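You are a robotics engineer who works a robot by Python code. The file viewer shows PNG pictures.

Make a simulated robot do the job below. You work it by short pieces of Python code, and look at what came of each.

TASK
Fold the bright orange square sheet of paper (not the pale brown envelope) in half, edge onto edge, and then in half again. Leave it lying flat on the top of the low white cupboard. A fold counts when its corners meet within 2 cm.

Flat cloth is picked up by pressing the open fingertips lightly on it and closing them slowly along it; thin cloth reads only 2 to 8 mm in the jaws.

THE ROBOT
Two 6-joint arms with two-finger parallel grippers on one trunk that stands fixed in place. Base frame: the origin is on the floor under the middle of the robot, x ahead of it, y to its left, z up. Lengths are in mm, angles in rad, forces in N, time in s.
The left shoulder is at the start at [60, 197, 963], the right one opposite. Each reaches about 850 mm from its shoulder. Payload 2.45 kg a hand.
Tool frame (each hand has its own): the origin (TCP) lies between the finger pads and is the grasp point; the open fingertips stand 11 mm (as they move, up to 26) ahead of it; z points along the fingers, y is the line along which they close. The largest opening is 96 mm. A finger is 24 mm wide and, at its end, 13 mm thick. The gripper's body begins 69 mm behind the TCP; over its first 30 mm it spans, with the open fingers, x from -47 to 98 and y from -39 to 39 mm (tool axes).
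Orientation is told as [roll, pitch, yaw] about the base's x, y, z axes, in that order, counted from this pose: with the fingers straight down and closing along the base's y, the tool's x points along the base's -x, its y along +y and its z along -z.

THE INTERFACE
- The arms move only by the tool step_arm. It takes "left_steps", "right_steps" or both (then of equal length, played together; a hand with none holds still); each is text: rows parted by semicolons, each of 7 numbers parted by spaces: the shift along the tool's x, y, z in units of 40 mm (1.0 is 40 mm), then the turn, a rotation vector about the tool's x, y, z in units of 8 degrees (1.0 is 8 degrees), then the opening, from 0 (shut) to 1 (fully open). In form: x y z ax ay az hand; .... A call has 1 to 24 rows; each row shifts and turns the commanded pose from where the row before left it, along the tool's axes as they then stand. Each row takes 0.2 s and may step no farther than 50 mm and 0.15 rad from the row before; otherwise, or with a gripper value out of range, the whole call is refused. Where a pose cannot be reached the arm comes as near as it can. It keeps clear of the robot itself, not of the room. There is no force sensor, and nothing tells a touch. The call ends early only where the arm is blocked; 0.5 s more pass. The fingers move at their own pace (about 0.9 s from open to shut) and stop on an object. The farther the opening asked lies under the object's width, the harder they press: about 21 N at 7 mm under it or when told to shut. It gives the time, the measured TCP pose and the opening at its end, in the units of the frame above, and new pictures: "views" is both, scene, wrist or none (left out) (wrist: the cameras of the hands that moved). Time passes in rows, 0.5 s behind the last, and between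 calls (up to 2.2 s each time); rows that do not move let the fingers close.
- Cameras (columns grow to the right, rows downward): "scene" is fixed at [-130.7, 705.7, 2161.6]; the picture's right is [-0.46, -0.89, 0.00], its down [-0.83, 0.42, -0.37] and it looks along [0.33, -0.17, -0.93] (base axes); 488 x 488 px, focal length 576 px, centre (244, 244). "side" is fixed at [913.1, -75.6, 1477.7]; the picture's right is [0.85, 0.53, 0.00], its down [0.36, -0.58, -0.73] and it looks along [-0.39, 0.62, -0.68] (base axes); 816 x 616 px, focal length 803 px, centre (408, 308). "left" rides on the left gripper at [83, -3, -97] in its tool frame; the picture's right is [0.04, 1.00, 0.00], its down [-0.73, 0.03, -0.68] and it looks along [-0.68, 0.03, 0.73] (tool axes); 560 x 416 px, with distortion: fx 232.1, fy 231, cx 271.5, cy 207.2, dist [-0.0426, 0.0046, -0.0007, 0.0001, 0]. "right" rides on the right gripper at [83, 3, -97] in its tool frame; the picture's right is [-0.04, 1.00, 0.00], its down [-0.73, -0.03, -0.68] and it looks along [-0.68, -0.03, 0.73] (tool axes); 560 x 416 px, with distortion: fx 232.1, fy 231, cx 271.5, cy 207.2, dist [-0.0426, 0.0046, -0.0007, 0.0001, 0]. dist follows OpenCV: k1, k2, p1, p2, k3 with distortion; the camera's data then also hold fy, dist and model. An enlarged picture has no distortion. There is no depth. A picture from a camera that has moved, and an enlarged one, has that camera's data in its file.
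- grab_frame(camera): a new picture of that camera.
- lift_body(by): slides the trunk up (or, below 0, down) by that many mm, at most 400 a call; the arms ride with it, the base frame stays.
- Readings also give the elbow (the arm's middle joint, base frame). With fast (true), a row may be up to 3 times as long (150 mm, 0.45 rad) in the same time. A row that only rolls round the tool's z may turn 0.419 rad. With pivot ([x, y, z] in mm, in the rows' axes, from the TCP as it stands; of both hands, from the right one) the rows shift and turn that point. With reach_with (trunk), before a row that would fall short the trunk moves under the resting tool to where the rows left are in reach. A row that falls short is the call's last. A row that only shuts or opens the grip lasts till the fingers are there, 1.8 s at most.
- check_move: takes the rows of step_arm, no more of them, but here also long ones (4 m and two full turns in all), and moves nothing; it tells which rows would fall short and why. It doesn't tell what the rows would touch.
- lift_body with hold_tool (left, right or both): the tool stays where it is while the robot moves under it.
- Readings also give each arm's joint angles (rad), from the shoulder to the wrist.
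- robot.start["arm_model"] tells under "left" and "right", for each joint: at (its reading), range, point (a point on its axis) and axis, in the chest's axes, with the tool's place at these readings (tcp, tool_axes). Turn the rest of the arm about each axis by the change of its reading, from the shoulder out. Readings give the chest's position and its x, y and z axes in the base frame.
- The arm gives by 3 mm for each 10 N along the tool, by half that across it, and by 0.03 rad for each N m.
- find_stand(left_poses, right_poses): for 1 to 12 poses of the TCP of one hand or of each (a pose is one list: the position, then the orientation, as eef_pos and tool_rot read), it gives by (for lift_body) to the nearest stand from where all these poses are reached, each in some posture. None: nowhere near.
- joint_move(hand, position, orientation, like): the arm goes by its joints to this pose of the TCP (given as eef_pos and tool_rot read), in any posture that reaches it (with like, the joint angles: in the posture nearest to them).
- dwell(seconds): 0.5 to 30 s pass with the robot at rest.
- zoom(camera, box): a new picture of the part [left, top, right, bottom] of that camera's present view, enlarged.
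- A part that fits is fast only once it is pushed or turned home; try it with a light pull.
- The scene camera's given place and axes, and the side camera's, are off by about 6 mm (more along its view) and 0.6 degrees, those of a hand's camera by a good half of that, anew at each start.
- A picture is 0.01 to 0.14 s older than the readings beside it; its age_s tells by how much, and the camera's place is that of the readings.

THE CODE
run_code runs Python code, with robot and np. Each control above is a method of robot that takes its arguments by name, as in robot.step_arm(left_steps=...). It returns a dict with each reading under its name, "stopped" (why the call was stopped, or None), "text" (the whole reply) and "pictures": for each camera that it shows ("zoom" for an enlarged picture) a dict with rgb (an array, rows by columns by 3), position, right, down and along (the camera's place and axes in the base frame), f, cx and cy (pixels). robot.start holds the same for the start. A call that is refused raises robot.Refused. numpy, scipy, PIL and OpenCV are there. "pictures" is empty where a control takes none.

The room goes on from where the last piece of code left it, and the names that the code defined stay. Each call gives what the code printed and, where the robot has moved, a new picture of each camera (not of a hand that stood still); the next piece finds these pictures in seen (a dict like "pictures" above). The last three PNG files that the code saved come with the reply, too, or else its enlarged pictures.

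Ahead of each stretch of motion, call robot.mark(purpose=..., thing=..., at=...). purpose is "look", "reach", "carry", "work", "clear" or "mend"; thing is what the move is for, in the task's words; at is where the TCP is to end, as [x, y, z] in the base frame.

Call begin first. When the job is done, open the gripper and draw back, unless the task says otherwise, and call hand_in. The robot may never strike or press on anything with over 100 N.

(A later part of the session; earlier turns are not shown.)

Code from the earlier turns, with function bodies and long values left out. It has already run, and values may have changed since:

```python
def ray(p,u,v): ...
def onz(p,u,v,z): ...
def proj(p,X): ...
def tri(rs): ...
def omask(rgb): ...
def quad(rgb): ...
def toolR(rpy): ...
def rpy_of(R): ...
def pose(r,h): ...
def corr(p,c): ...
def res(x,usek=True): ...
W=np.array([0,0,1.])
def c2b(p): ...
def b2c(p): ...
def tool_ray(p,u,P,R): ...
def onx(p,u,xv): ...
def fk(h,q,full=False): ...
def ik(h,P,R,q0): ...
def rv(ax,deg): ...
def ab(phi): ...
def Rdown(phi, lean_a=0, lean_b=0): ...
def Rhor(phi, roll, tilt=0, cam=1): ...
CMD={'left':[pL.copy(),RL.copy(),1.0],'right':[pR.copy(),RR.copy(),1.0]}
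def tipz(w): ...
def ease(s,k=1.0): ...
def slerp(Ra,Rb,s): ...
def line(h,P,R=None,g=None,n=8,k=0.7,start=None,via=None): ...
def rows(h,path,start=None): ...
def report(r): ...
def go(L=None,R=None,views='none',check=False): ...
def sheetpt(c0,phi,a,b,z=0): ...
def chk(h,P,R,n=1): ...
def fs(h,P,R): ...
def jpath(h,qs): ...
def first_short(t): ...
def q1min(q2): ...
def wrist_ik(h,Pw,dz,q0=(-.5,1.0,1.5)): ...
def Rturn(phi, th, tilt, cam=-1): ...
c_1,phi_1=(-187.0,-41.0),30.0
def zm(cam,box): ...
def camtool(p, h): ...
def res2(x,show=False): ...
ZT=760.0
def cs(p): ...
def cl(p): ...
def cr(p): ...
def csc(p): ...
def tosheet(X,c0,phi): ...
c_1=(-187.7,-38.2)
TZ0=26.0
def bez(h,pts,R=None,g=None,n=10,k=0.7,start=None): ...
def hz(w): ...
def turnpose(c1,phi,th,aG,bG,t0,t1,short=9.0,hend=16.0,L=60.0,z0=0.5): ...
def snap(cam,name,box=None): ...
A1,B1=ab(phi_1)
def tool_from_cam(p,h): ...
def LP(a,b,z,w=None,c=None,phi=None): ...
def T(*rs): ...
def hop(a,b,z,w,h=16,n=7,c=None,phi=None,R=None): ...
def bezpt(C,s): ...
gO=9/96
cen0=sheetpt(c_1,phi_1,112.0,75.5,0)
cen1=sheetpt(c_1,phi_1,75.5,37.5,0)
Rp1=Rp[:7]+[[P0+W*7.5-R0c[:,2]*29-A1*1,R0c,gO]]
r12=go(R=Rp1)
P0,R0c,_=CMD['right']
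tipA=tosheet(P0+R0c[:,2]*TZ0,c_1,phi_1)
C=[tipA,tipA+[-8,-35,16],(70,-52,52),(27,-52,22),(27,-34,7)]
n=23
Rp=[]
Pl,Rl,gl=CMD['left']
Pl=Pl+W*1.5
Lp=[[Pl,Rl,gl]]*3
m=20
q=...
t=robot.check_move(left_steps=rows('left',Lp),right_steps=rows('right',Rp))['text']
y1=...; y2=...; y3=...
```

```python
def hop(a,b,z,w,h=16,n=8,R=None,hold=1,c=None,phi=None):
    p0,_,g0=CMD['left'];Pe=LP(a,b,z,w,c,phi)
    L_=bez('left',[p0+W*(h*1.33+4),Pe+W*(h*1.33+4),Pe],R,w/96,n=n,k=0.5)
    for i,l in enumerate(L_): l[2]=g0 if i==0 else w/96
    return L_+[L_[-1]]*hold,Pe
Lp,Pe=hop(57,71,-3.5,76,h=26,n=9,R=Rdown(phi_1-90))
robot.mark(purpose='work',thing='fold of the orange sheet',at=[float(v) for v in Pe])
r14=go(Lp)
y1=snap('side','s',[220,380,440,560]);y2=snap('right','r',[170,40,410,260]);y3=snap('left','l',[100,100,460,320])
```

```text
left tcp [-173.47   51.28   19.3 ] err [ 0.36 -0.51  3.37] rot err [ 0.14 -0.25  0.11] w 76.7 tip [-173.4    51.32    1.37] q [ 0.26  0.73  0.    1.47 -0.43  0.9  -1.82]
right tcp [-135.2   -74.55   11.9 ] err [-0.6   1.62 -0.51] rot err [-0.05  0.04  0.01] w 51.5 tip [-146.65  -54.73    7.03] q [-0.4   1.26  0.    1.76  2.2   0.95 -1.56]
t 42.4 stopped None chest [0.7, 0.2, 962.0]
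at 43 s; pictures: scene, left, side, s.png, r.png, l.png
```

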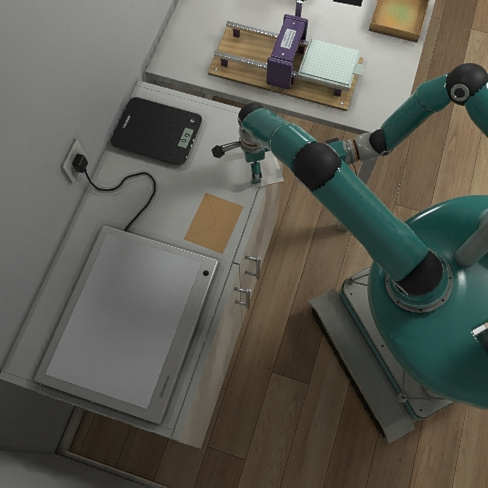

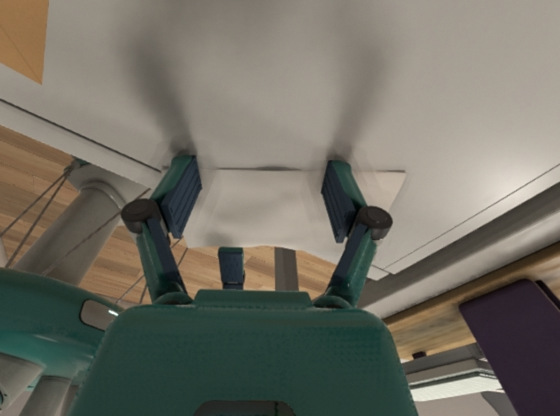

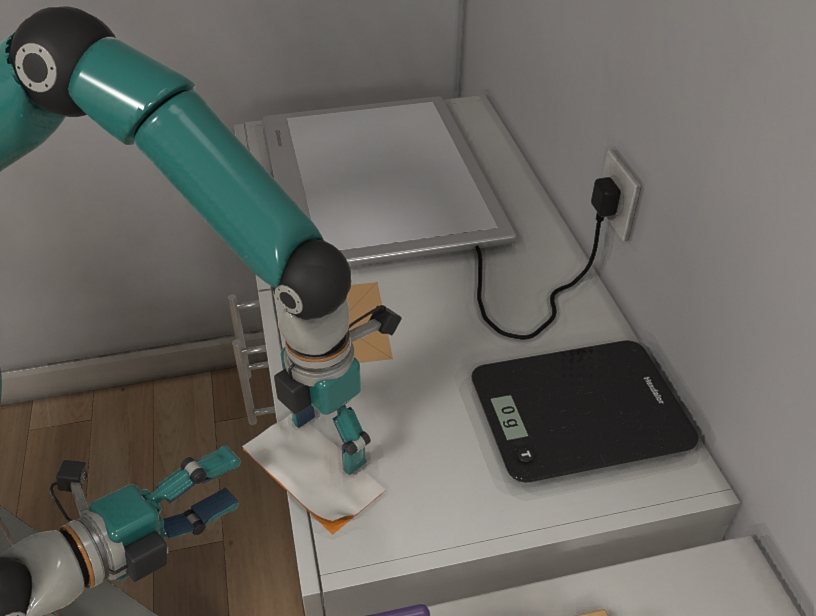

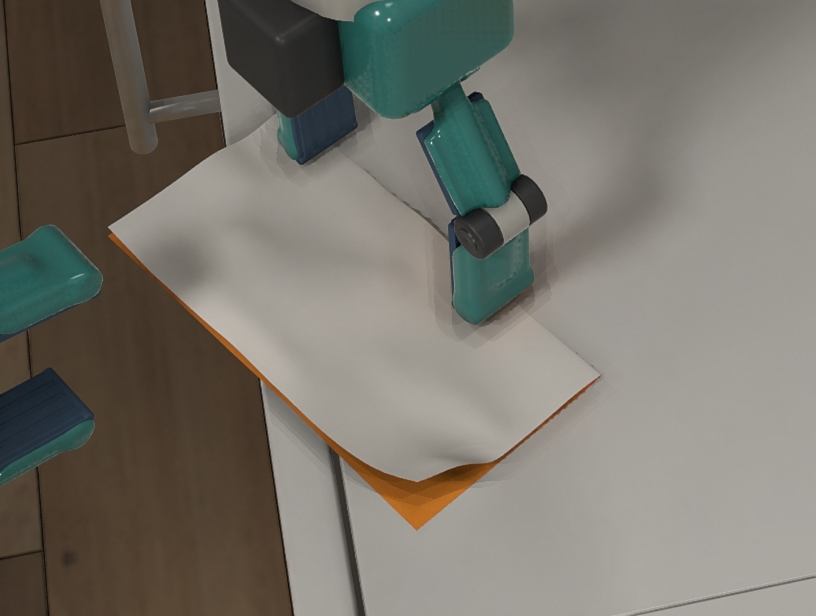

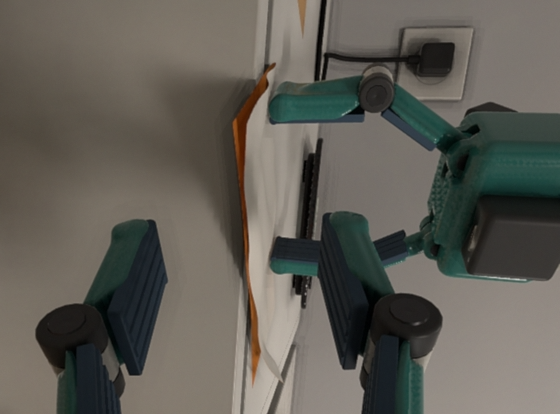

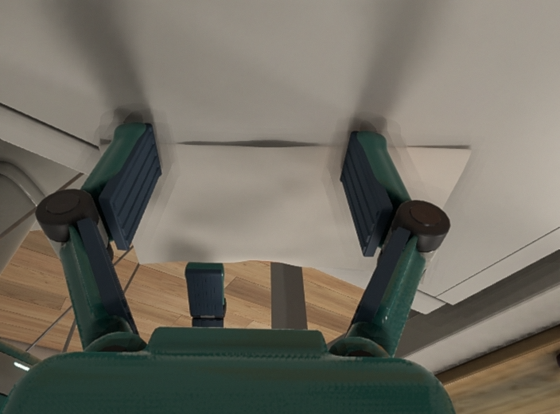

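```python
print('top FL',T(ray(cs(y1),107,228),ray(cr(y2),246,131)))
print('low FL',T(ray(cs(y1),108,236),ray(cr(y2),233,123)))
print('crease L',T(ray(cr(y2),275,63),ray(cl(y3),100,141)),tosheet(onz(cl(y3),100,141,ZT+2),c_1,phi_1))
print('low FR',T(ray(cs(y1),417,530),ray(cr(y2),252,386)))
print('top FR',T(ray(cs(y1),418,482),ray(cr(y2),282,383)))
print('crease R',T(ray(cs(y1),601,376),ray(cl(y3),471,149)))
```

```text
top FL (array([-0.73, -3.17,  3.54]), array([0.9, 0.9]))
low FL (array([-2.42, -2.61, -1.52]), array([0.2, 0.2]))
crease L (array([-2.63, 74.4 ,  0.32]), array([0.7, 0.7])) [-0.99 75.52  2.  ]
low FR (array([148.42,   2.37,  -1.12]), array([0., 0.]))
top FR (array([145.86,   6.14,  16.41]), array([0.4, 0.4]))
crease R (array([146.55,  77.21,   0.17]), array([0.5, 0.5]))
at 43 s; pictures: none, as the robot has not moved
```

```python
c_2=tuple(b2c(sheetpt(c_1,phi_1,-1.8,-1.6,0))[:2]);phi_2=31.3;A2,B2=ab(phi_2);print(c_2)
RRg=Rturn(phi_2,0,5)
aG,bG=27.0,19.0
PRg=sheetpt(c_2,phi_2,aG,bG,1.0)-RRg[:,2]*TZ0
print(b2c(PRg+RRg[:,2]*TZ0))
Rp=line('right',PRg,RRg,30/96,n=6,k=0.9)
for l in Rp: l[2]=30/96
Rp+=[[PRg,RRg,0.0]]
t=robot.check_move(right_steps=rows('right',Rp))['text'];print(t)
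if 'every row' in t:
    robot.mark(purpose='reach',thing='orange sheet of paper',at=[float(v) for v in PRg])
    r15=go(R=Rp)
    y1=snap('side','s',[220,380,440,560]);y2=snap('right','r',[170,40,410,260]);y3=snap('left','l',[100,100,460,320])
```

```text
(np.float64(-188.45884572681197), np.float64(-40.48564064605511))
[-175.26  -10.22    1.  ]
every row is in reach
left tcp [-173.4    51.49   19.4 ] err [ 0.44 -0.3   3.47] rot err [-0.14 -0.21  0.34] w 76.7 tip [-173.33   51.44    1.47] q [ 0.26  0.73  0.    1.46 -0.43  0.9  -1.82]
right tcp [-162.52  -31.06    4.1 ] err [-0.72  1.29  0.83] rot err [-0.19  0.15 -0.26] w 1.4 tip [-175.63   -9.29    1.84] q [-0.45  1.42  0.    1.53  2.21  1.02 -1.49]
t 44.8 stopped None chest [0.6, 0.2, 962.0]
at 45 s; pictures: scene, right, side, s.png, r.png, l.png
```

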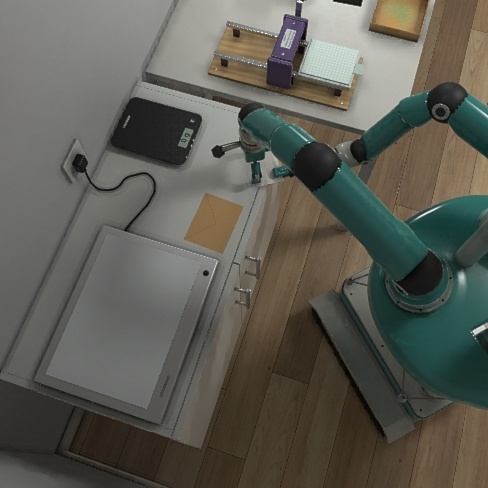

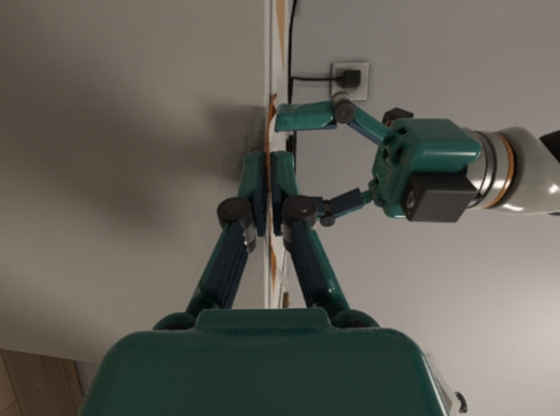

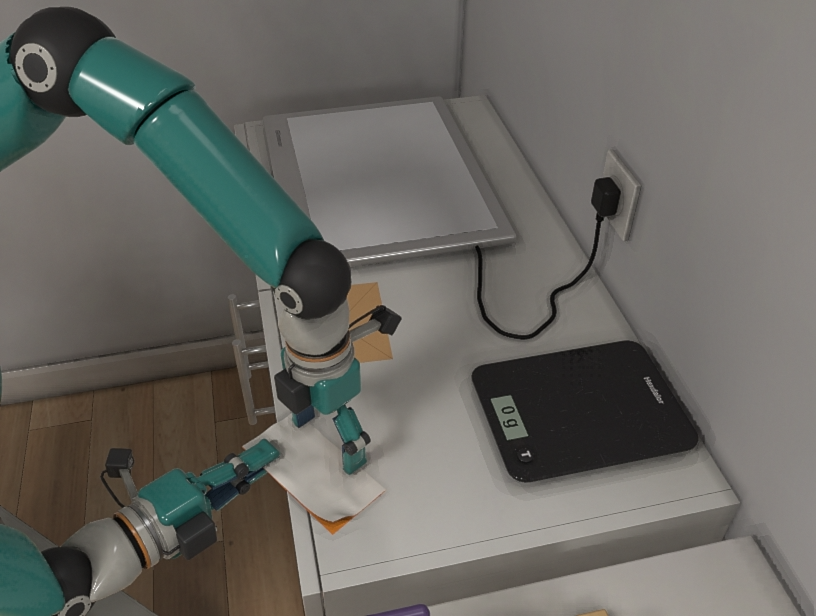

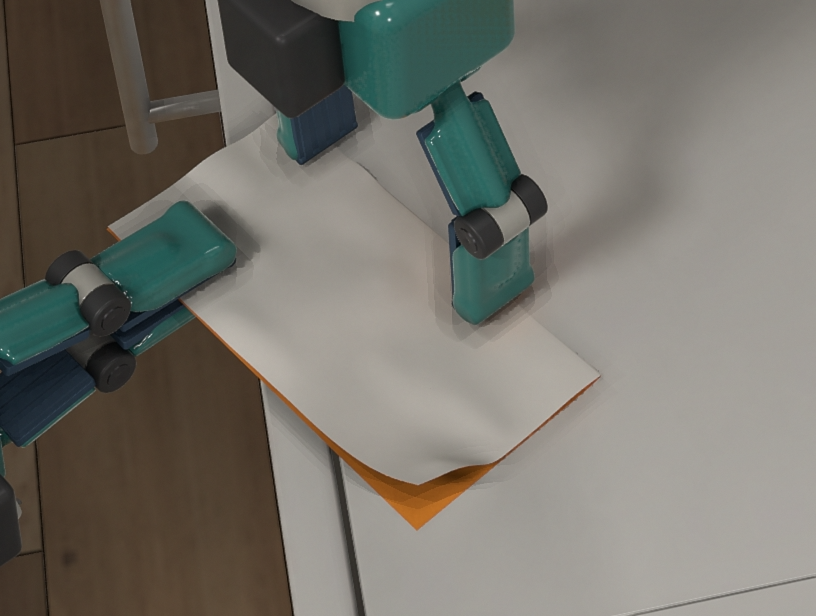

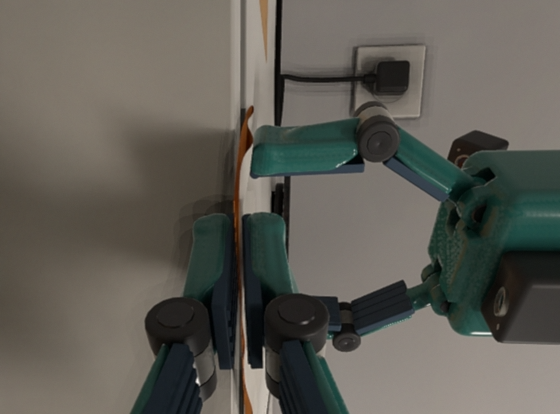

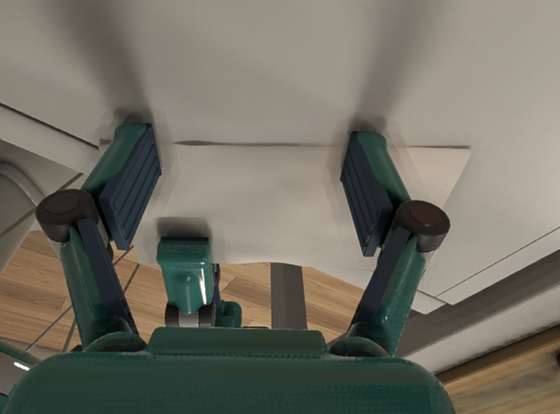

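```python
wC=8
Pe=LP(140,14,-3.0,wC,c_2,phi_2);p0,Rl,g0=CMD['left']
Lp=[];n=15
for i in range(1,n+1):
    s=ease(i/n,0.5);s2=np.clip((i-1.0)/11.5,0,1)
    Lp.append([bezpt([p0,p0+W*70,Pe+W*65,Pe+W*25,Pe],s),slerp(Rl,Rdown(phi_2),s2),g0 if i<3 else wC/96])
Lp+=[Lp[-1]]
for P,R,g in Lp: print(tosheet(P,c_2,phi_2))
t=robot.check_move(left_steps=rows('left',Lp))['text'];print(t)
if 'every row' in t:
    robot.mark(purpose='work',thing='curled corner of the orange sheet',at=[float(v) for v in Pe])
    r16=go(Lp)
    y1=snap('side','s',[220,380,440,560]);y3=snap('left','l',[100,0,460,260])
```

```text
[61.15 70.73 26.42]
[63.92 68.74 38.16]
[69.35 64.83 49.58]
[77.45 59.   59.35]
[87.63 51.68 66.44]
[98.86 43.6  70.27]
[109.97  35.6   70.69]
[119.89  28.47  68.  ]
[127.85  22.74  62.78]
[133.56  18.63  55.89]
[137.13  16.06  48.21]
[139.01  14.71  40.63]
[139.78  14.16  33.81]
[139.98  14.01  28.24]
[140.    14.    24.15]
[140.    14.    24.15]
every row is in reach
left tcp [-75.06  44.51  27.1 ] err [1.05 0.3  2.95] rot err [0.26 0.23 0.37] w 7.0 tip [-75.16  44.63   1.29] q [ 0.1   0.91  0.    1.17 -0.41  1.06 -0.13]
right tcp [-162.17  -30.85    4.2 ] err [-0.36  1.51  0.93] rot err [-0.19  0.15 -0.26] w 1.4 tip [-175.28   -9.08    1.94] q [-0.45  1.42  0.    1.53  2.21  1.02 -1.49]
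t 48.1 stopped None chest [0.7, 0.4, 962.1]
at 48 s; pictures: scene, left, side, s.png, l.png
```

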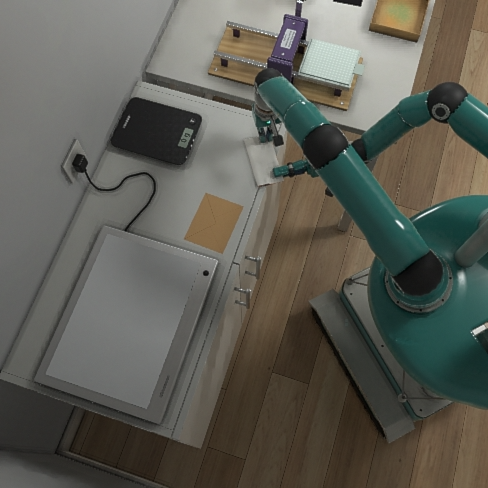

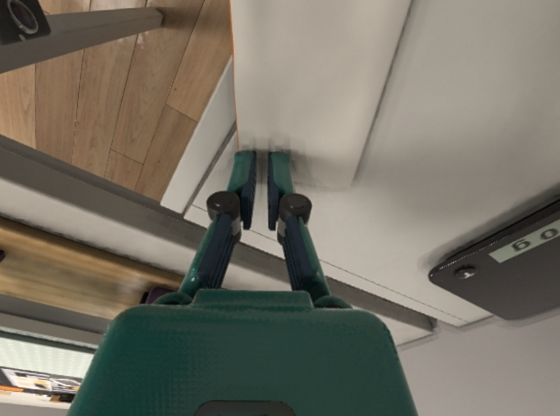

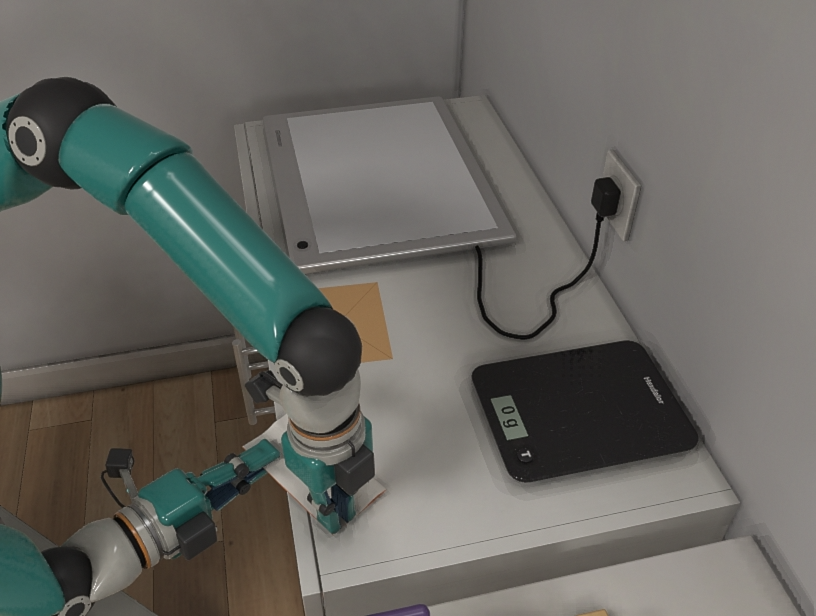

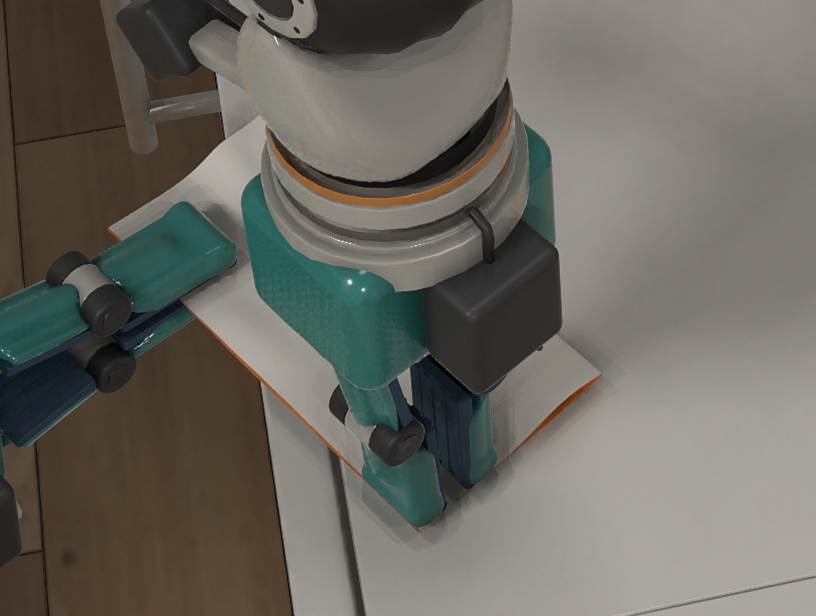

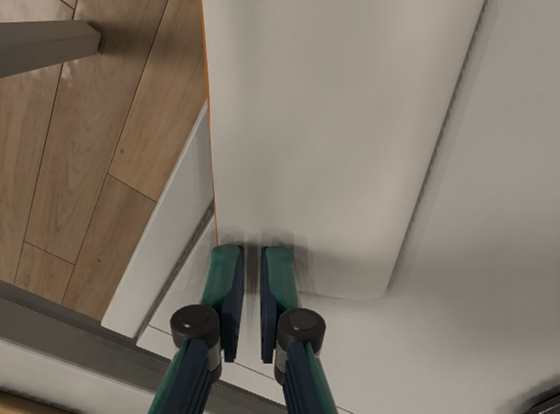

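```python
Lp,Pe=hop(89.5,59,-2.0,wC,h=22,n=9,R=Rdown(phi_2,-1),hold=0,c=c_2,phi=phi_2)
def turn2(th,L=16.0,t0=5,t1=12,mid=75.0,z0=1.0):
    t=np.radians(max(th,1e-3));r=L/t;d_=mid-L/2-aG
    a_=mid+L/2-r*np.sin(t)-d_*np.cos(t);z_=r*(1-np.cos(t))+d_*np.sin(t)+z0
    R=Rturn(phi_2,th,t0+(t1-t0)*th/180)
    return sheetpt(c_2,phi_2,a_,bG,z_)-R[:,2]*TZ0,R
thsA=[3,9,17,25,33,41,49,57,65,72,77,80]
RpA=[[*turn2(th,L=12,mid=74),0.0] for th in thsA]
t=robot.check_move(left_steps=rows('left',Lp+[Lp[-1]]*len(RpA)),right_steps=rows('right',[CMD['right']]*len(Lp)+RpA))['text'];print(t)
if 'every row' in t:
    robot.mark(purpose='reach',thing='midline of the orange sheet',at=[float(v) for v in Pe])
    r17=go(Lp)
    y1=snap('side','s',[220,380,440,560]);y3=snap('left','l',[100,0,460,260]);y2=snap('right','r',[170,100,370,330])
```

```text
every row is in reach
left tcp [-140.37   54.72   26.4 ] err [ 2.27 -1.7   1.25] rot err [-0.   -0.11  0.14] w 7.0 tip [-139.94   54.96    0.6 ] q [ 0.21  0.78  0.    1.37 -0.41  0.95 -0.21]
right tcp [-162.45  -30.85    4.  ] err [-0.65  1.51  0.73] rot err [-0.27  0.17 -0.15] w 1.4 tip [-175.61   -9.11    1.71] q [-0.45  1.42  0.    1.53  2.2   1.02 -1.49]
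t 50.3 stopped None chest [0.9, 0.3, 962.1]
at 50 s; pictures: scene, left, side, s.png, l.png, r.png
```

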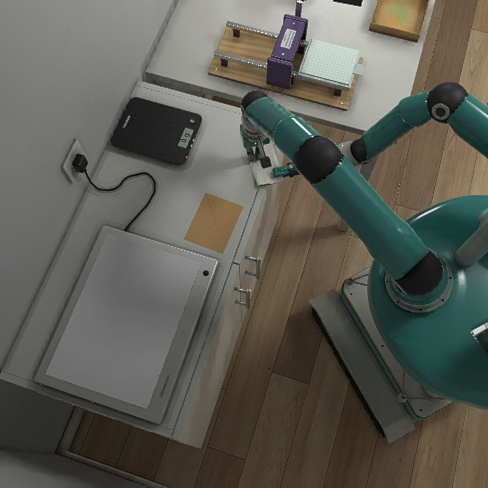

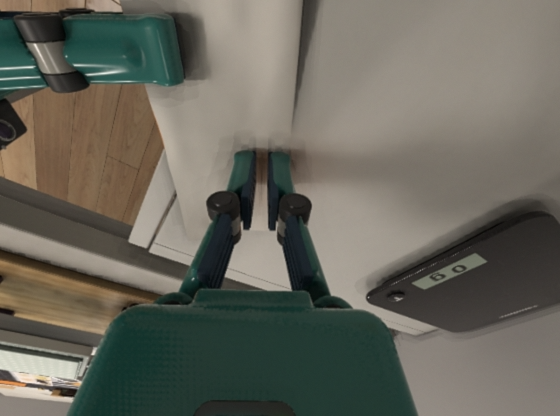

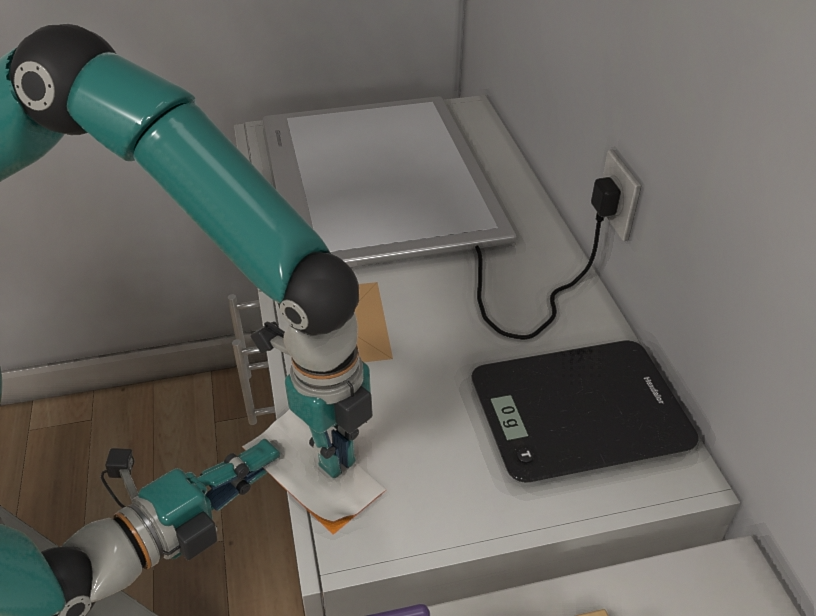

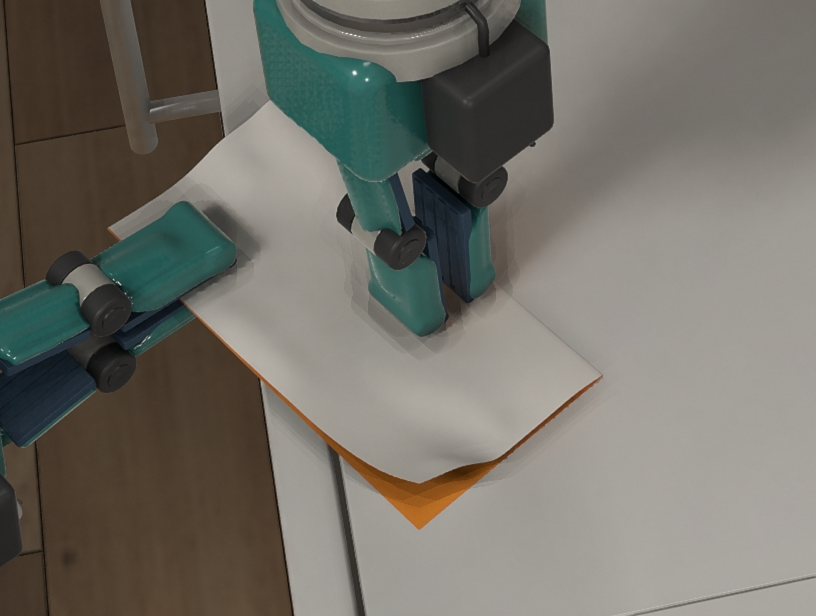

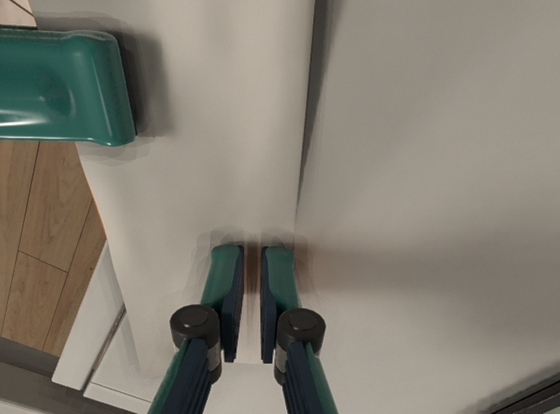

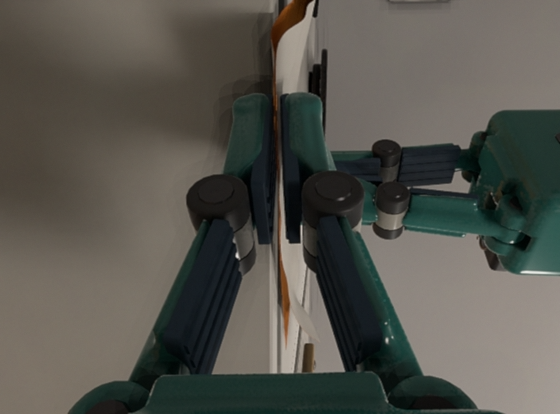

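```python
RpA=[[*turn2(th,L=15,mid=73.8,z0=0.5),0.0] for th in thsA]
RpA[0][0]=RpA[0][0]+W*0.5
t=robot.check_move(right_steps=rows('right',RpA))['text'];print(t)
if 'every row' in t:
    robot.mark(purpose='work',thing='orange sheet of paper',at=[float(v) for v in RpA[-1][0]])
    r18=go(R=RpA)
    y1=snap('side','s',[240,380,420,550]);y4=snap('scene','sc',[220,110,310,200]);y2=snap('right','r',[190,80,420,280])
```

```text
every row is in reach
left tcp [-140.3    54.23   26.6 ] err [ 2.34 -2.2   1.45] rot err [-0.16  0.27  0.2 ] w 7.0 tip [-140.04   54.39    0.79] q [ 0.21  0.78  0.    1.36 -0.41  0.95 -0.21]
right tcp [-129.8   -11.07   47.  ] err [-0.11  1.87 -1.19] rot err [-0.07 -0.06 -0.26] w 1.4 tip [-143.48   10.47   46.85] q [-0.41  1.38  0.    1.42  2.07  1.04  0.06]
t 53.2 stopped None chest [1.0, 0.4, 962.0]
at 53 s; pictures: scene, right, side, s.png, sc.png, r.png
```

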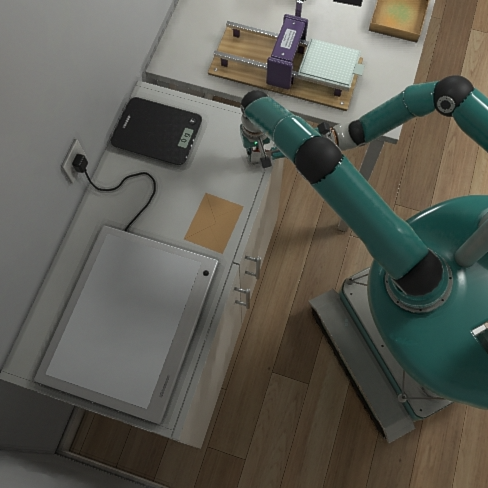

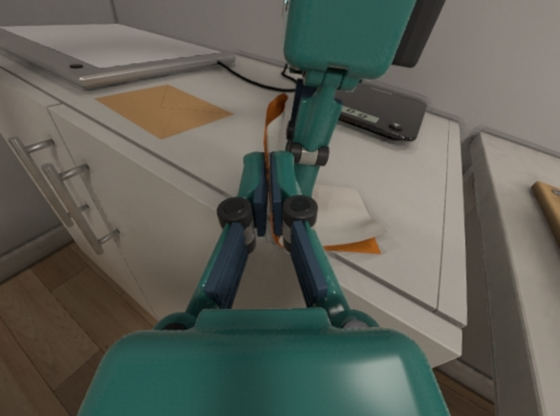

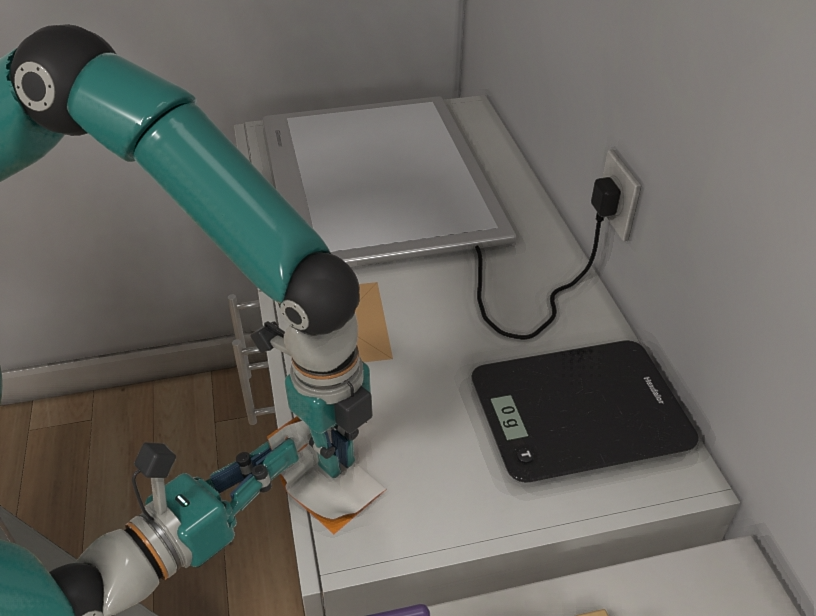

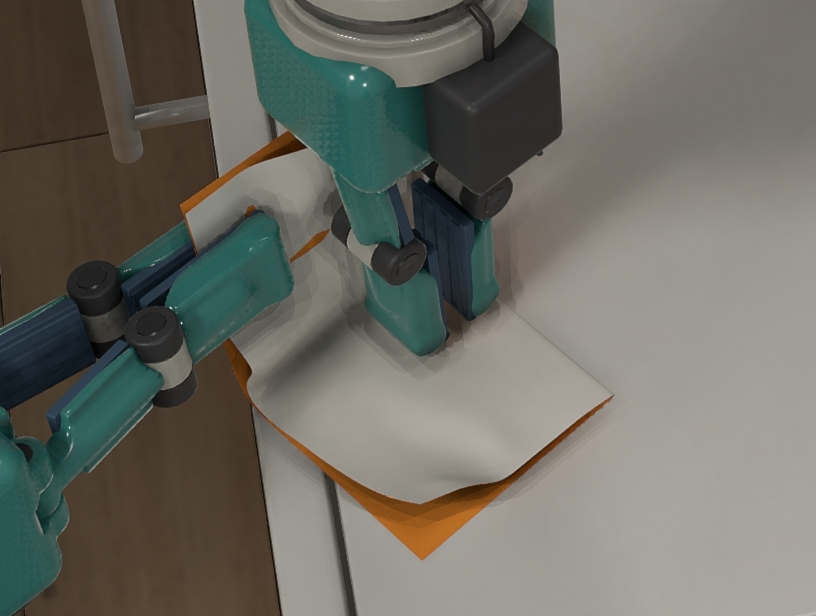

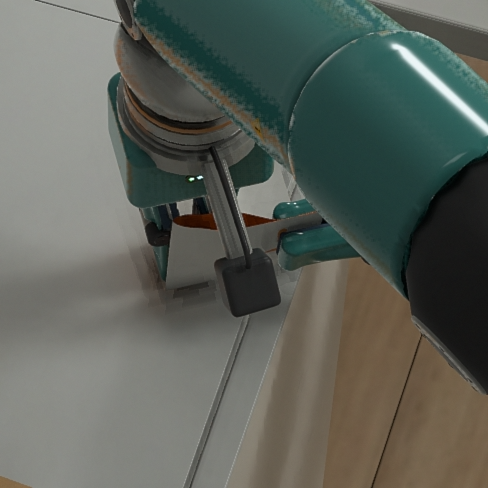

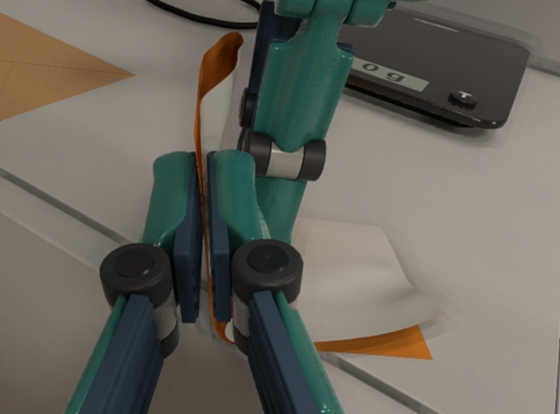

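```python
p0=CMD['left'][0];RLh=Rdown(phi_2,-2.5)
Ph=sheetpt(c_2,phi_2,155,58,12)-RLh[:,2]*hz(wC)
Lp=bez('left',[p0+W*22+A2*2,Ph+W*14,Ph],RLh,n=8,k=0.6)
robot.mark(purpose='reach',thing='orange sheet of paper',at=[float(v) for v in Ph-W*14])
r19=go(Lp)
y1=snap('side','s',[240,380,420,550]);y3=snap('left','l',[150,0,430,240]);y2=snap('right','r',[190,80,420,280])
```

```text
left tcp [-85.55  87.53  38.2 ] err [ 1.61 -1.46 -0.92] rot err [0.13 0.12 0.26] w 7.0 tip [-84.65  88.17  12.42] q [ 0.15  0.95  0.    1.   -0.37  1.12 -0.25]
right tcp [-129.8   -10.78   47.5 ] err [-0.11  2.15 -0.69] rot err [ 0.1  -0.02 -0.24] w 1.4 tip [-143.49   10.75   47.43] q [-0.41  1.38  0.    1.42  2.07  1.04  0.06]
t 55.1 stopped None chest [1.2, 0.5, 962.0]
at 55 s; pictures: scene, left, side, s.png, l.png, r.png
```

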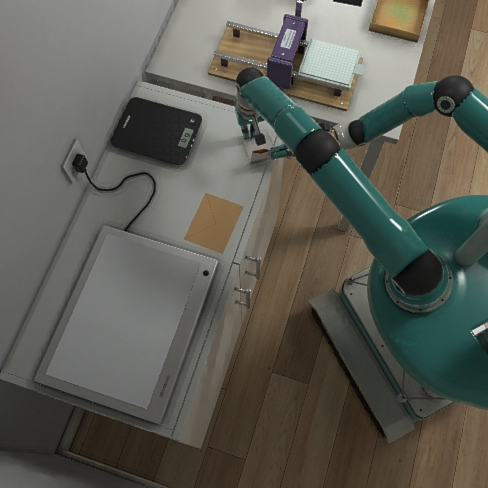

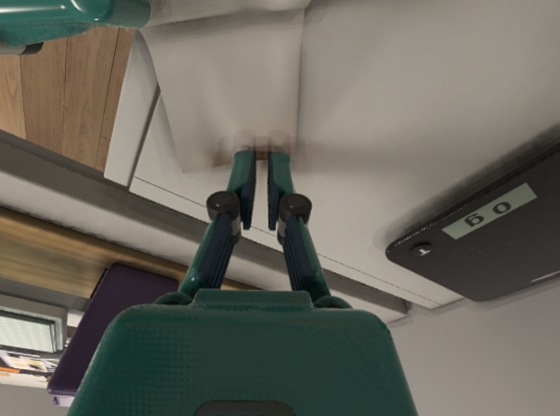

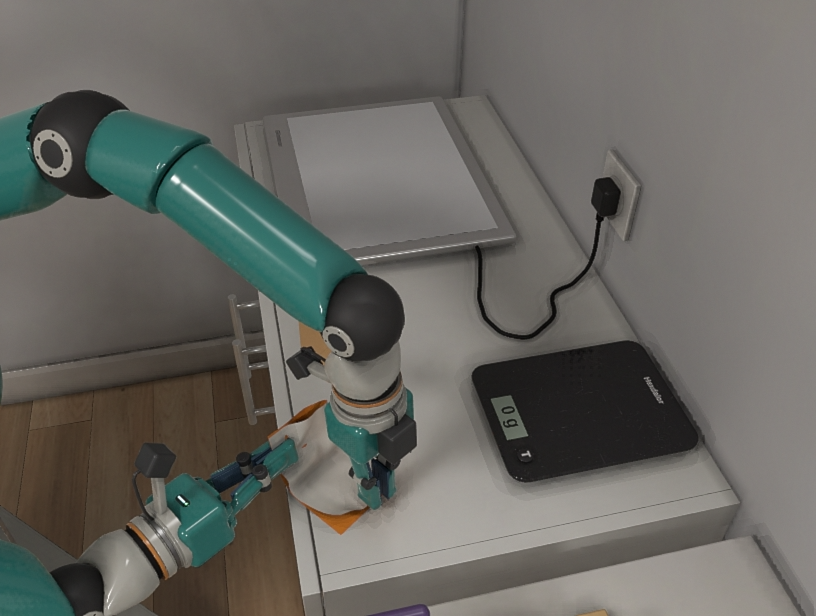

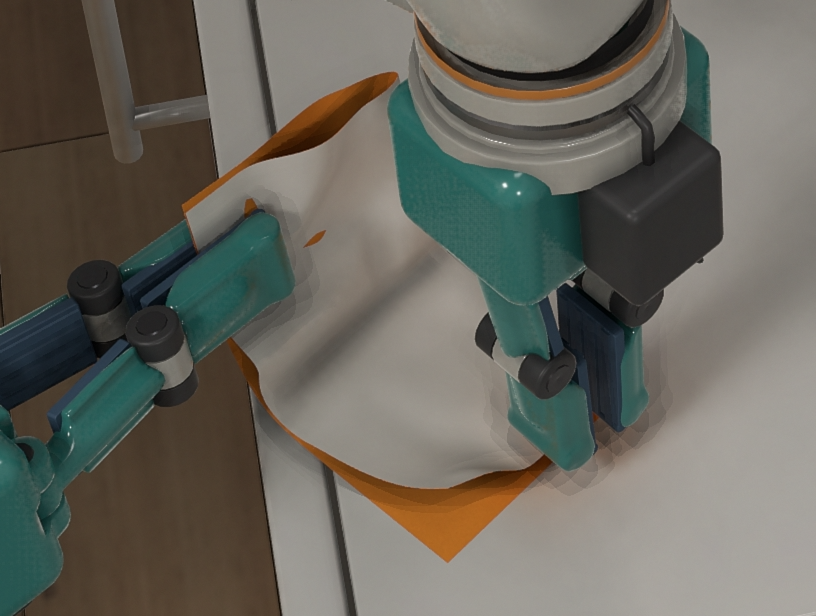

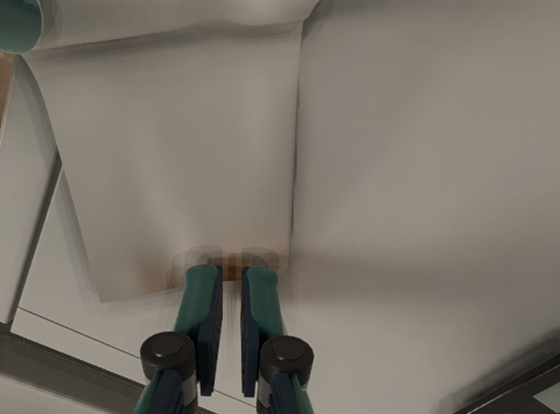

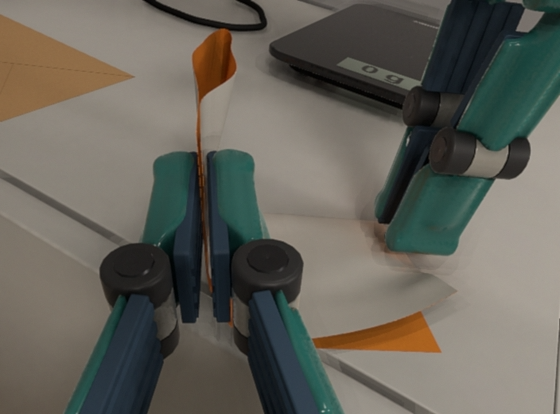

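```python
def T2(*rs):
    X,e_=tri(rs);return tosheet(X,c_2,phi_2),np.round(e_,1)
print('low FR',T2(ray(cs(y1),448,562),ray(cr(y2),441,352)))
print('top FR',T2(ray(cs(y1),442,489),ray(cr(y2),457,291),ray(cl(y3),100,303)))
print('crease R',tosheet(onz(cl(y3),288,276,ZT+1),c_2,phi_2),tosheet(onz(cl(y3),230,281,ZT+0.5),c_2,phi_2))
for z in (1,5,9): print('kink',tosheet(onz(cl(y3),302,21,ZT+z),c_2,phi_2),tosheet(onz(cl(y3),22,55,ZT+z),c_2,phi_2))
print('flap rear',T2(ray(cs(y1),394,72),ray(cr(y2),226,29)))
print('flap front',T2(ray(cs(y1),182,205),ray(cr(y2),204,215)))
print('L tip',tosheet(pose(r19,'left')[0]+pose(r19,'left')[1][:,2]*26,c_2,phi_2),T2(ray(cs(y1),594,452),ray(cr(y2),457,245)))
```

```text
low FR (array([156.77,   6.26,  -0.1 ]), array([0.2, 0.2]))
top FR (array([151.68,  11.36,  25.54]), array([1. , 0.5, 0.7]))
crease R [153.67  80.64   1.  ] [157.54  57.05   0.5 ]
kink [75.91 74.7   1.  ] [86.54 -1.2   1.  ]
kink [75.67 74.26  5.  ] [85.97  0.65  5.  ]
kink [75.43 73.82  9.  ] [85.41  2.49  9.  ]
flap rear (array([66.11, 70.28, 78.13]), array([0.3, 0.3]))
flap front (array([59.  , -1.82, 62.73]), array([7.9, 7.9]))
L tip [155.55  56.    12.22] (array([169.41,  49.52,  17.94]), array([1.7, 1.7]))
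at 55 s; pictures: none, as the robot has not moved
```

```python
phi_3=phi_2+2.4;A3,B3=ab(phi_3)
c_3=tuple(b2c(sheetpt(c_2,phi_2,156.3,6.0,0)-A3*150)[:2]);print(c_3)
RLh=Rdown(phi_3,-2.5)
Ph=sheetpt(c_3,phi_3,155.0,58,-1.6)-RLh[:,2]*hz(wC)
Lp=bez('left',[np.r_[Ph[:2],Ph[2]+7],Ph],RLh,n=4,k=0.7)
P0,R0c,_=CMD['right'];tip80=tosheet(P0+R0c[:,2]*TZ0,c_3,phi_3);print(tip80)
thsB=[83,89,97,105,113,121,129,137,145,153,161,169,176,180]
Rp=[]
for th in thsB:
    s=(th-80)/100;w=min(1,s/0.55);w=w*w*(3-2*w)
    # grip rides on a circle about the hinge; it ends 9 mm short and 23 mm high
    a0=np.arctan2(tip80[2]-3,tip80[0]-75);r0=np.hypot(tip80[2]-3,tip80[0]-75)
    a1=np.arctan2(23-3,114-75);r1_=np.hypot(20,39)
    an=a0+(a1-a0)*s;rr=r0+(r1_-r0)*s
    R=Rturn(phi_2+2.4*w,th,5+7*th/180)
    tip=(75+rr*np.cos(an),tip80[1]+(bG-tip80[1])*w,3+rr*np.sin(an))
    Rp.append([sheetpt(c_3,phi_3,*tip)-R[:,2]*TZ0,R,0.0])
    print(th,np.array(tip),'edge',tosheet(Rp[-1][0]+R[:,2]*TZ0+R[:,0]*aG,c_3,phi_3),'cam',b2c(Rp[-1][0]+R@[98,0,-97]),'wr',b2c(Rp[-1][0]-R[:,2]*222))
Rp=[list(CMD['right'])]*5+Rp
t=robot.check_move(left_steps=rows('left',Lp+[Lp[-1]]*(len(Rp)-len(Lp))),right_steps=rows('right',Rp))['text'];print(t)
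if 'every row' in t:
    robot.mark(purpose='work',thing='orange sheet of paper',at=[float(v) for v in Rp[-1][0]])
    r20=go(Lp,Rp)
    y1=snap('side','s',[260,400,420,550]);y3=snap('left','l',[120,0,400,240]);y2=snap('right','r',[170,40,410,260])
```

```text
(np.float64(-182.81716356790366), np.float64(-37.384714595690866))
[58.22 16.86 48.08]
83 [60.24 16.88 48.65] edge [56.95 17.01 75.45] cam [ -86.51 -100.08  146.18] wr [  -9.49 -199.51   49.18]
89 [64.33 17.01 49.51] edge [63.86 17.03 76.5 ] cam [-75.71 -93.17 147.5 ] wr [  -8.72 -198.72   49.52]
97 [69.83 17.35 50.09] edge [73.12 17.24 76.89] cam [-61.24 -83.57 147.64] wr [  -7.41 -197.26   50.66]
105 [75.33 17.78 50.03] edge [82.32 17.62 76.11] cam [-46.96 -73.67 146.  ] wr [  -5.77 -195.41   52.67]
113 [80.74 18.25 49.34] edge [91.29 18.09 74.19] cam [-33.1  -63.68 142.62] wr [  -3.78 -193.24   55.54]
121 [86.   18.65 48.03] edge [99.9  18.56 71.17] cam [-19.82 -53.87 137.55] wr [  -1.42 -190.79   59.16]
129 [91.03 18.93 46.13] edge [108.02  18.91  67.11] cam [ -7.28 -44.6  130.79] wr [   1.27 -188.12   63.26]
137 [95.76 19.   43.67] edge [115.51  19.    62.09] cam [  4.42 -36.24 122.33] wr [   4.22 -185.31   67.51]
145 [100.15  19.    40.7 ] edge [122.27  19.    56.19] cam [ 15.31 -28.55 112.18] wr [   8.05 -181.91   71.49]
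153 [104.14  19.    37.27] edge [128.19  19.    49.53] cam [ 25.31 -21.45 100.34] wr [  13.01 -177.73   74.72]
161 [107.66  19.    33.43] edge [133.19  19.    42.22] cam [ 34.22 -15.1   86.82] wr [  19.03 -172.89   76.75]
169 [110.7   19.    29.23] edge [137.2   19.    34.38] cam [41.83 -9.67 71.71] wr [  25.89 -167.61   77.18]
176 [112.92  19.    25.32] edge [139.85  19.    27.2 ] cam [47.26 -5.82 57.28] wr [  32.32 -162.84   75.98]
180 [114.  19.  23.] edge [141.  19.  23.] cam [49.77 -4.04 48.57] wr [  36.08 -160.14   74.56]
every row is in reach
left tcp [-84.82  97.    26.9 ] err [2.21 0.79 1.38] rot err [-0.08  0.13 -0.08] w 7.0 tip [-83.94  97.59   1.11] q [ 0.17  0.99  0.    0.95 -0.37  1.13 -0.23]
right tcp [-84.24  21.69  27.8 ] err [ 0.16  1.18 -0.61] rot err [-0.18  0.02 -0.29] w 1.4 tip [-97.99  42.51  22.44] q [-0.37  1.42  0.    1.15  1.74  0.79  2.17]
t 59.4 stopped None chest [0.9, 0.4, 962.0]
at 59 s; pictures: scene, right, left, side, s.png, l.png, r.png
```

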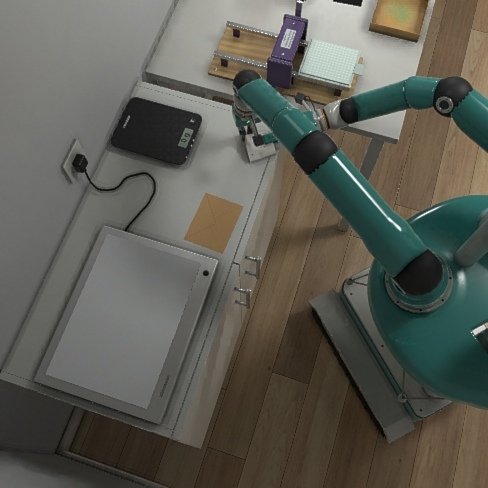

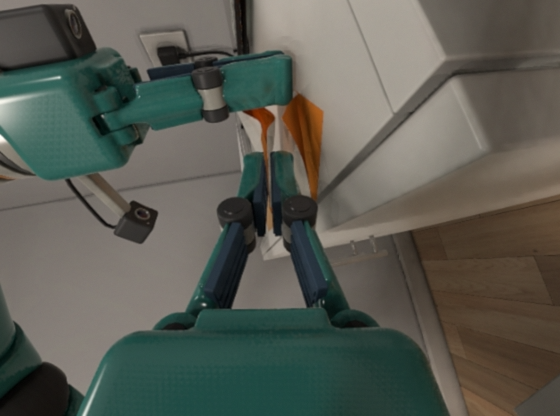

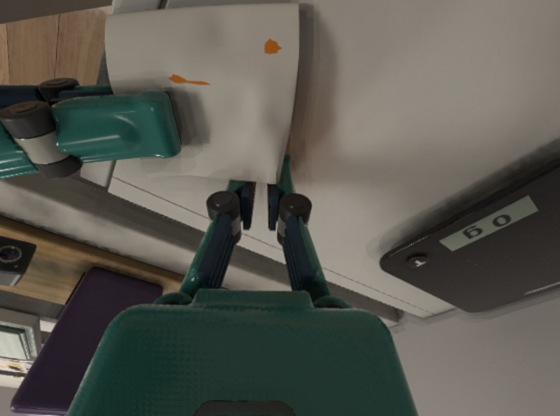

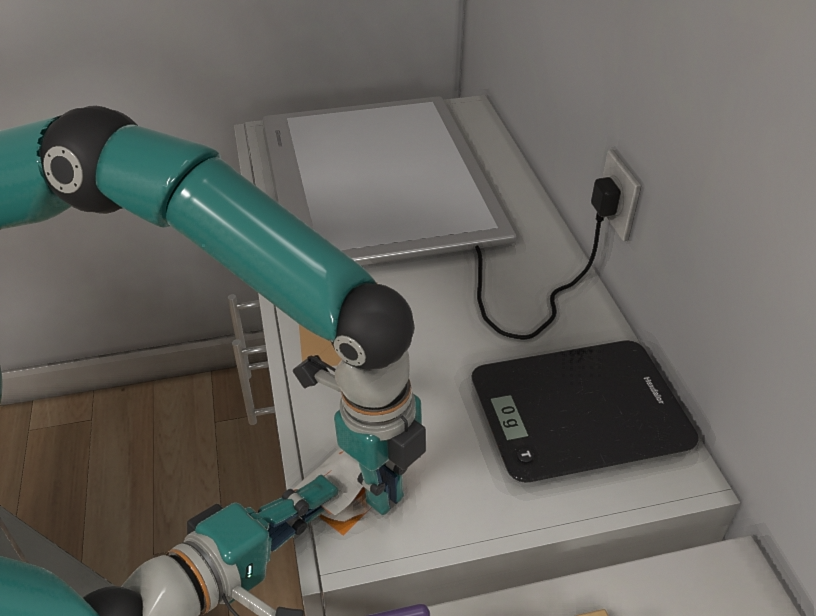

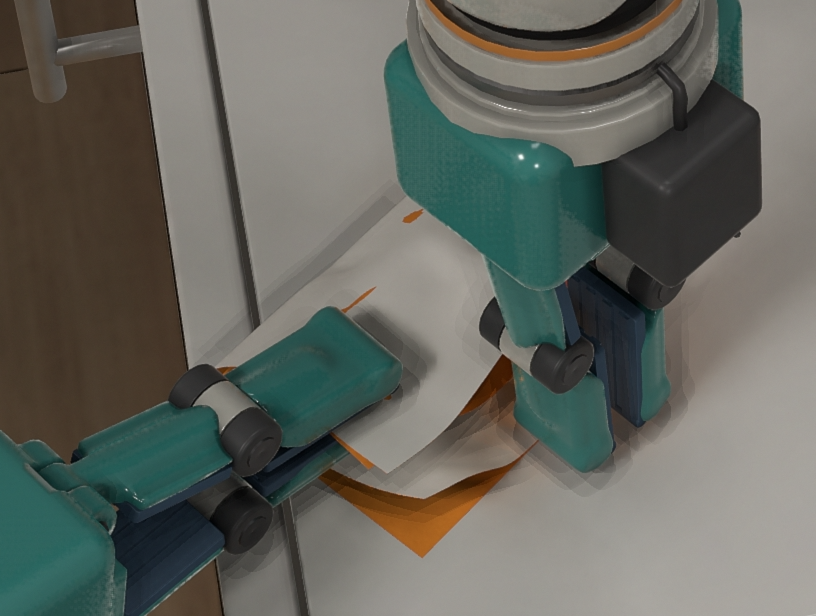

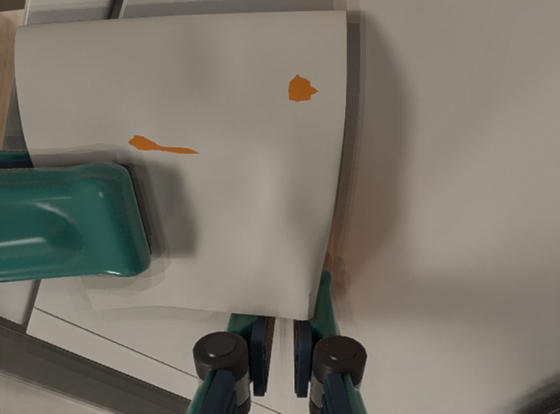

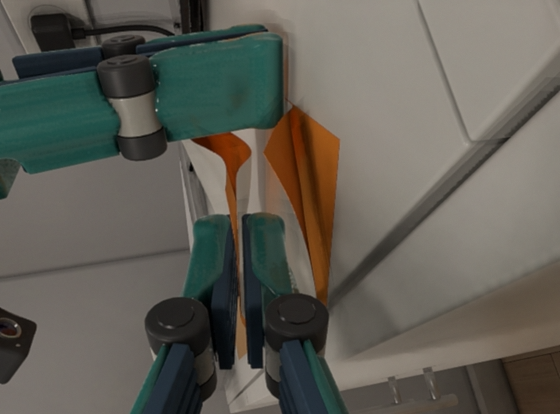

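```python
def T3(*rs):
    X,e_=tri(rs);return tosheet(X,c_3,phi_3),np.round(e_,1)
print('low FR',T3(ray(cs(y1),423,558),ray(cr(y2),340,140)))
print('curl',T3(ray(cs(y1),425,499),ray(cr(y2),264,150),ray(cl(y3),94,309)))
print('flap corner',T3(ray(cs(y1),386,474),ray(cl(y3),85,290)))
p0=CMD['left'][0];RLc=Rdown(phi_3);wC=8
PLc=LP(88,56,52,wC,c_3,phi_3)
Lp=bez('left',[p0+W*18,p0+W*40+A3*18,p0+W*112+A3*5,PLc+W*22+A3*8,PLc],RLc,n=13,k=0.6)
for P,R,g in Lp: print(tosheet(P+R[:,2]*hz(96*g),c_3,phi_3))
t=robot.check_move(left_steps=rows('left',Lp))['text'];print(t)
if 'every row' in t:
    robot.mark(purpose='reach',thing='second fold of the orange sheet',at=[float(v) for v in PLc])
    r21=go(Lp)
    y1=snap('side','s',[260,400,420,550]);y3=snap('left','l',[130,70,370,270]);y2=snap('right','r',[170,40,410,260])
```

```text
low FR (array([152.77,   1.05,   0.15]), array([0.4, 0.4]))
curl (array([151.93,  -0.18,  21.73]), array([4.1, 2.1, 4.3]))
flap corner (array([141.37,  -0.65,  25.78]), array([1.9, 1.9]))
[155.27  58.     2.17]
[156.32  58.     8.14]
[157.92  57.99  16.76]
[159.11  57.96  28.28]
[158.36  57.89  42.  ]
[154.15  57.74  55.96]
[145.71  57.49  67.43]
[133.61  57.15  73.96]
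[119.68  56.77  74.55]
[106.51  56.42  70.19]
[96.47 56.16 63.32]
[90.48 56.03 56.66]
[88. 56. 52.]
every row is in reach
left tcp [-138.88   58.04   78.4 ] err [ 1.8   0.01 -0.75] rot err [ 0.25  0.03 -0.14] w 7.0 tip [-138.89   58.16   52.59] q [ 0.17  0.72  0.    1.3  -0.39  1.09 -0.19]
right tcp [-82.54  22.68  28.3 ] err [ 1.86  2.16 -0.11] rot err [-0.18  0.02 -0.35] w 1.4 tip [-96.27  43.51  22.94] q [-0.37  1.42  0.    1.16  1.74  0.79  2.16]
t 62.4 stopped None chest [1.3, 0.5, 962.0]
at 62 s; pictures: scene, left, side, s.png, l.png, r.png
```

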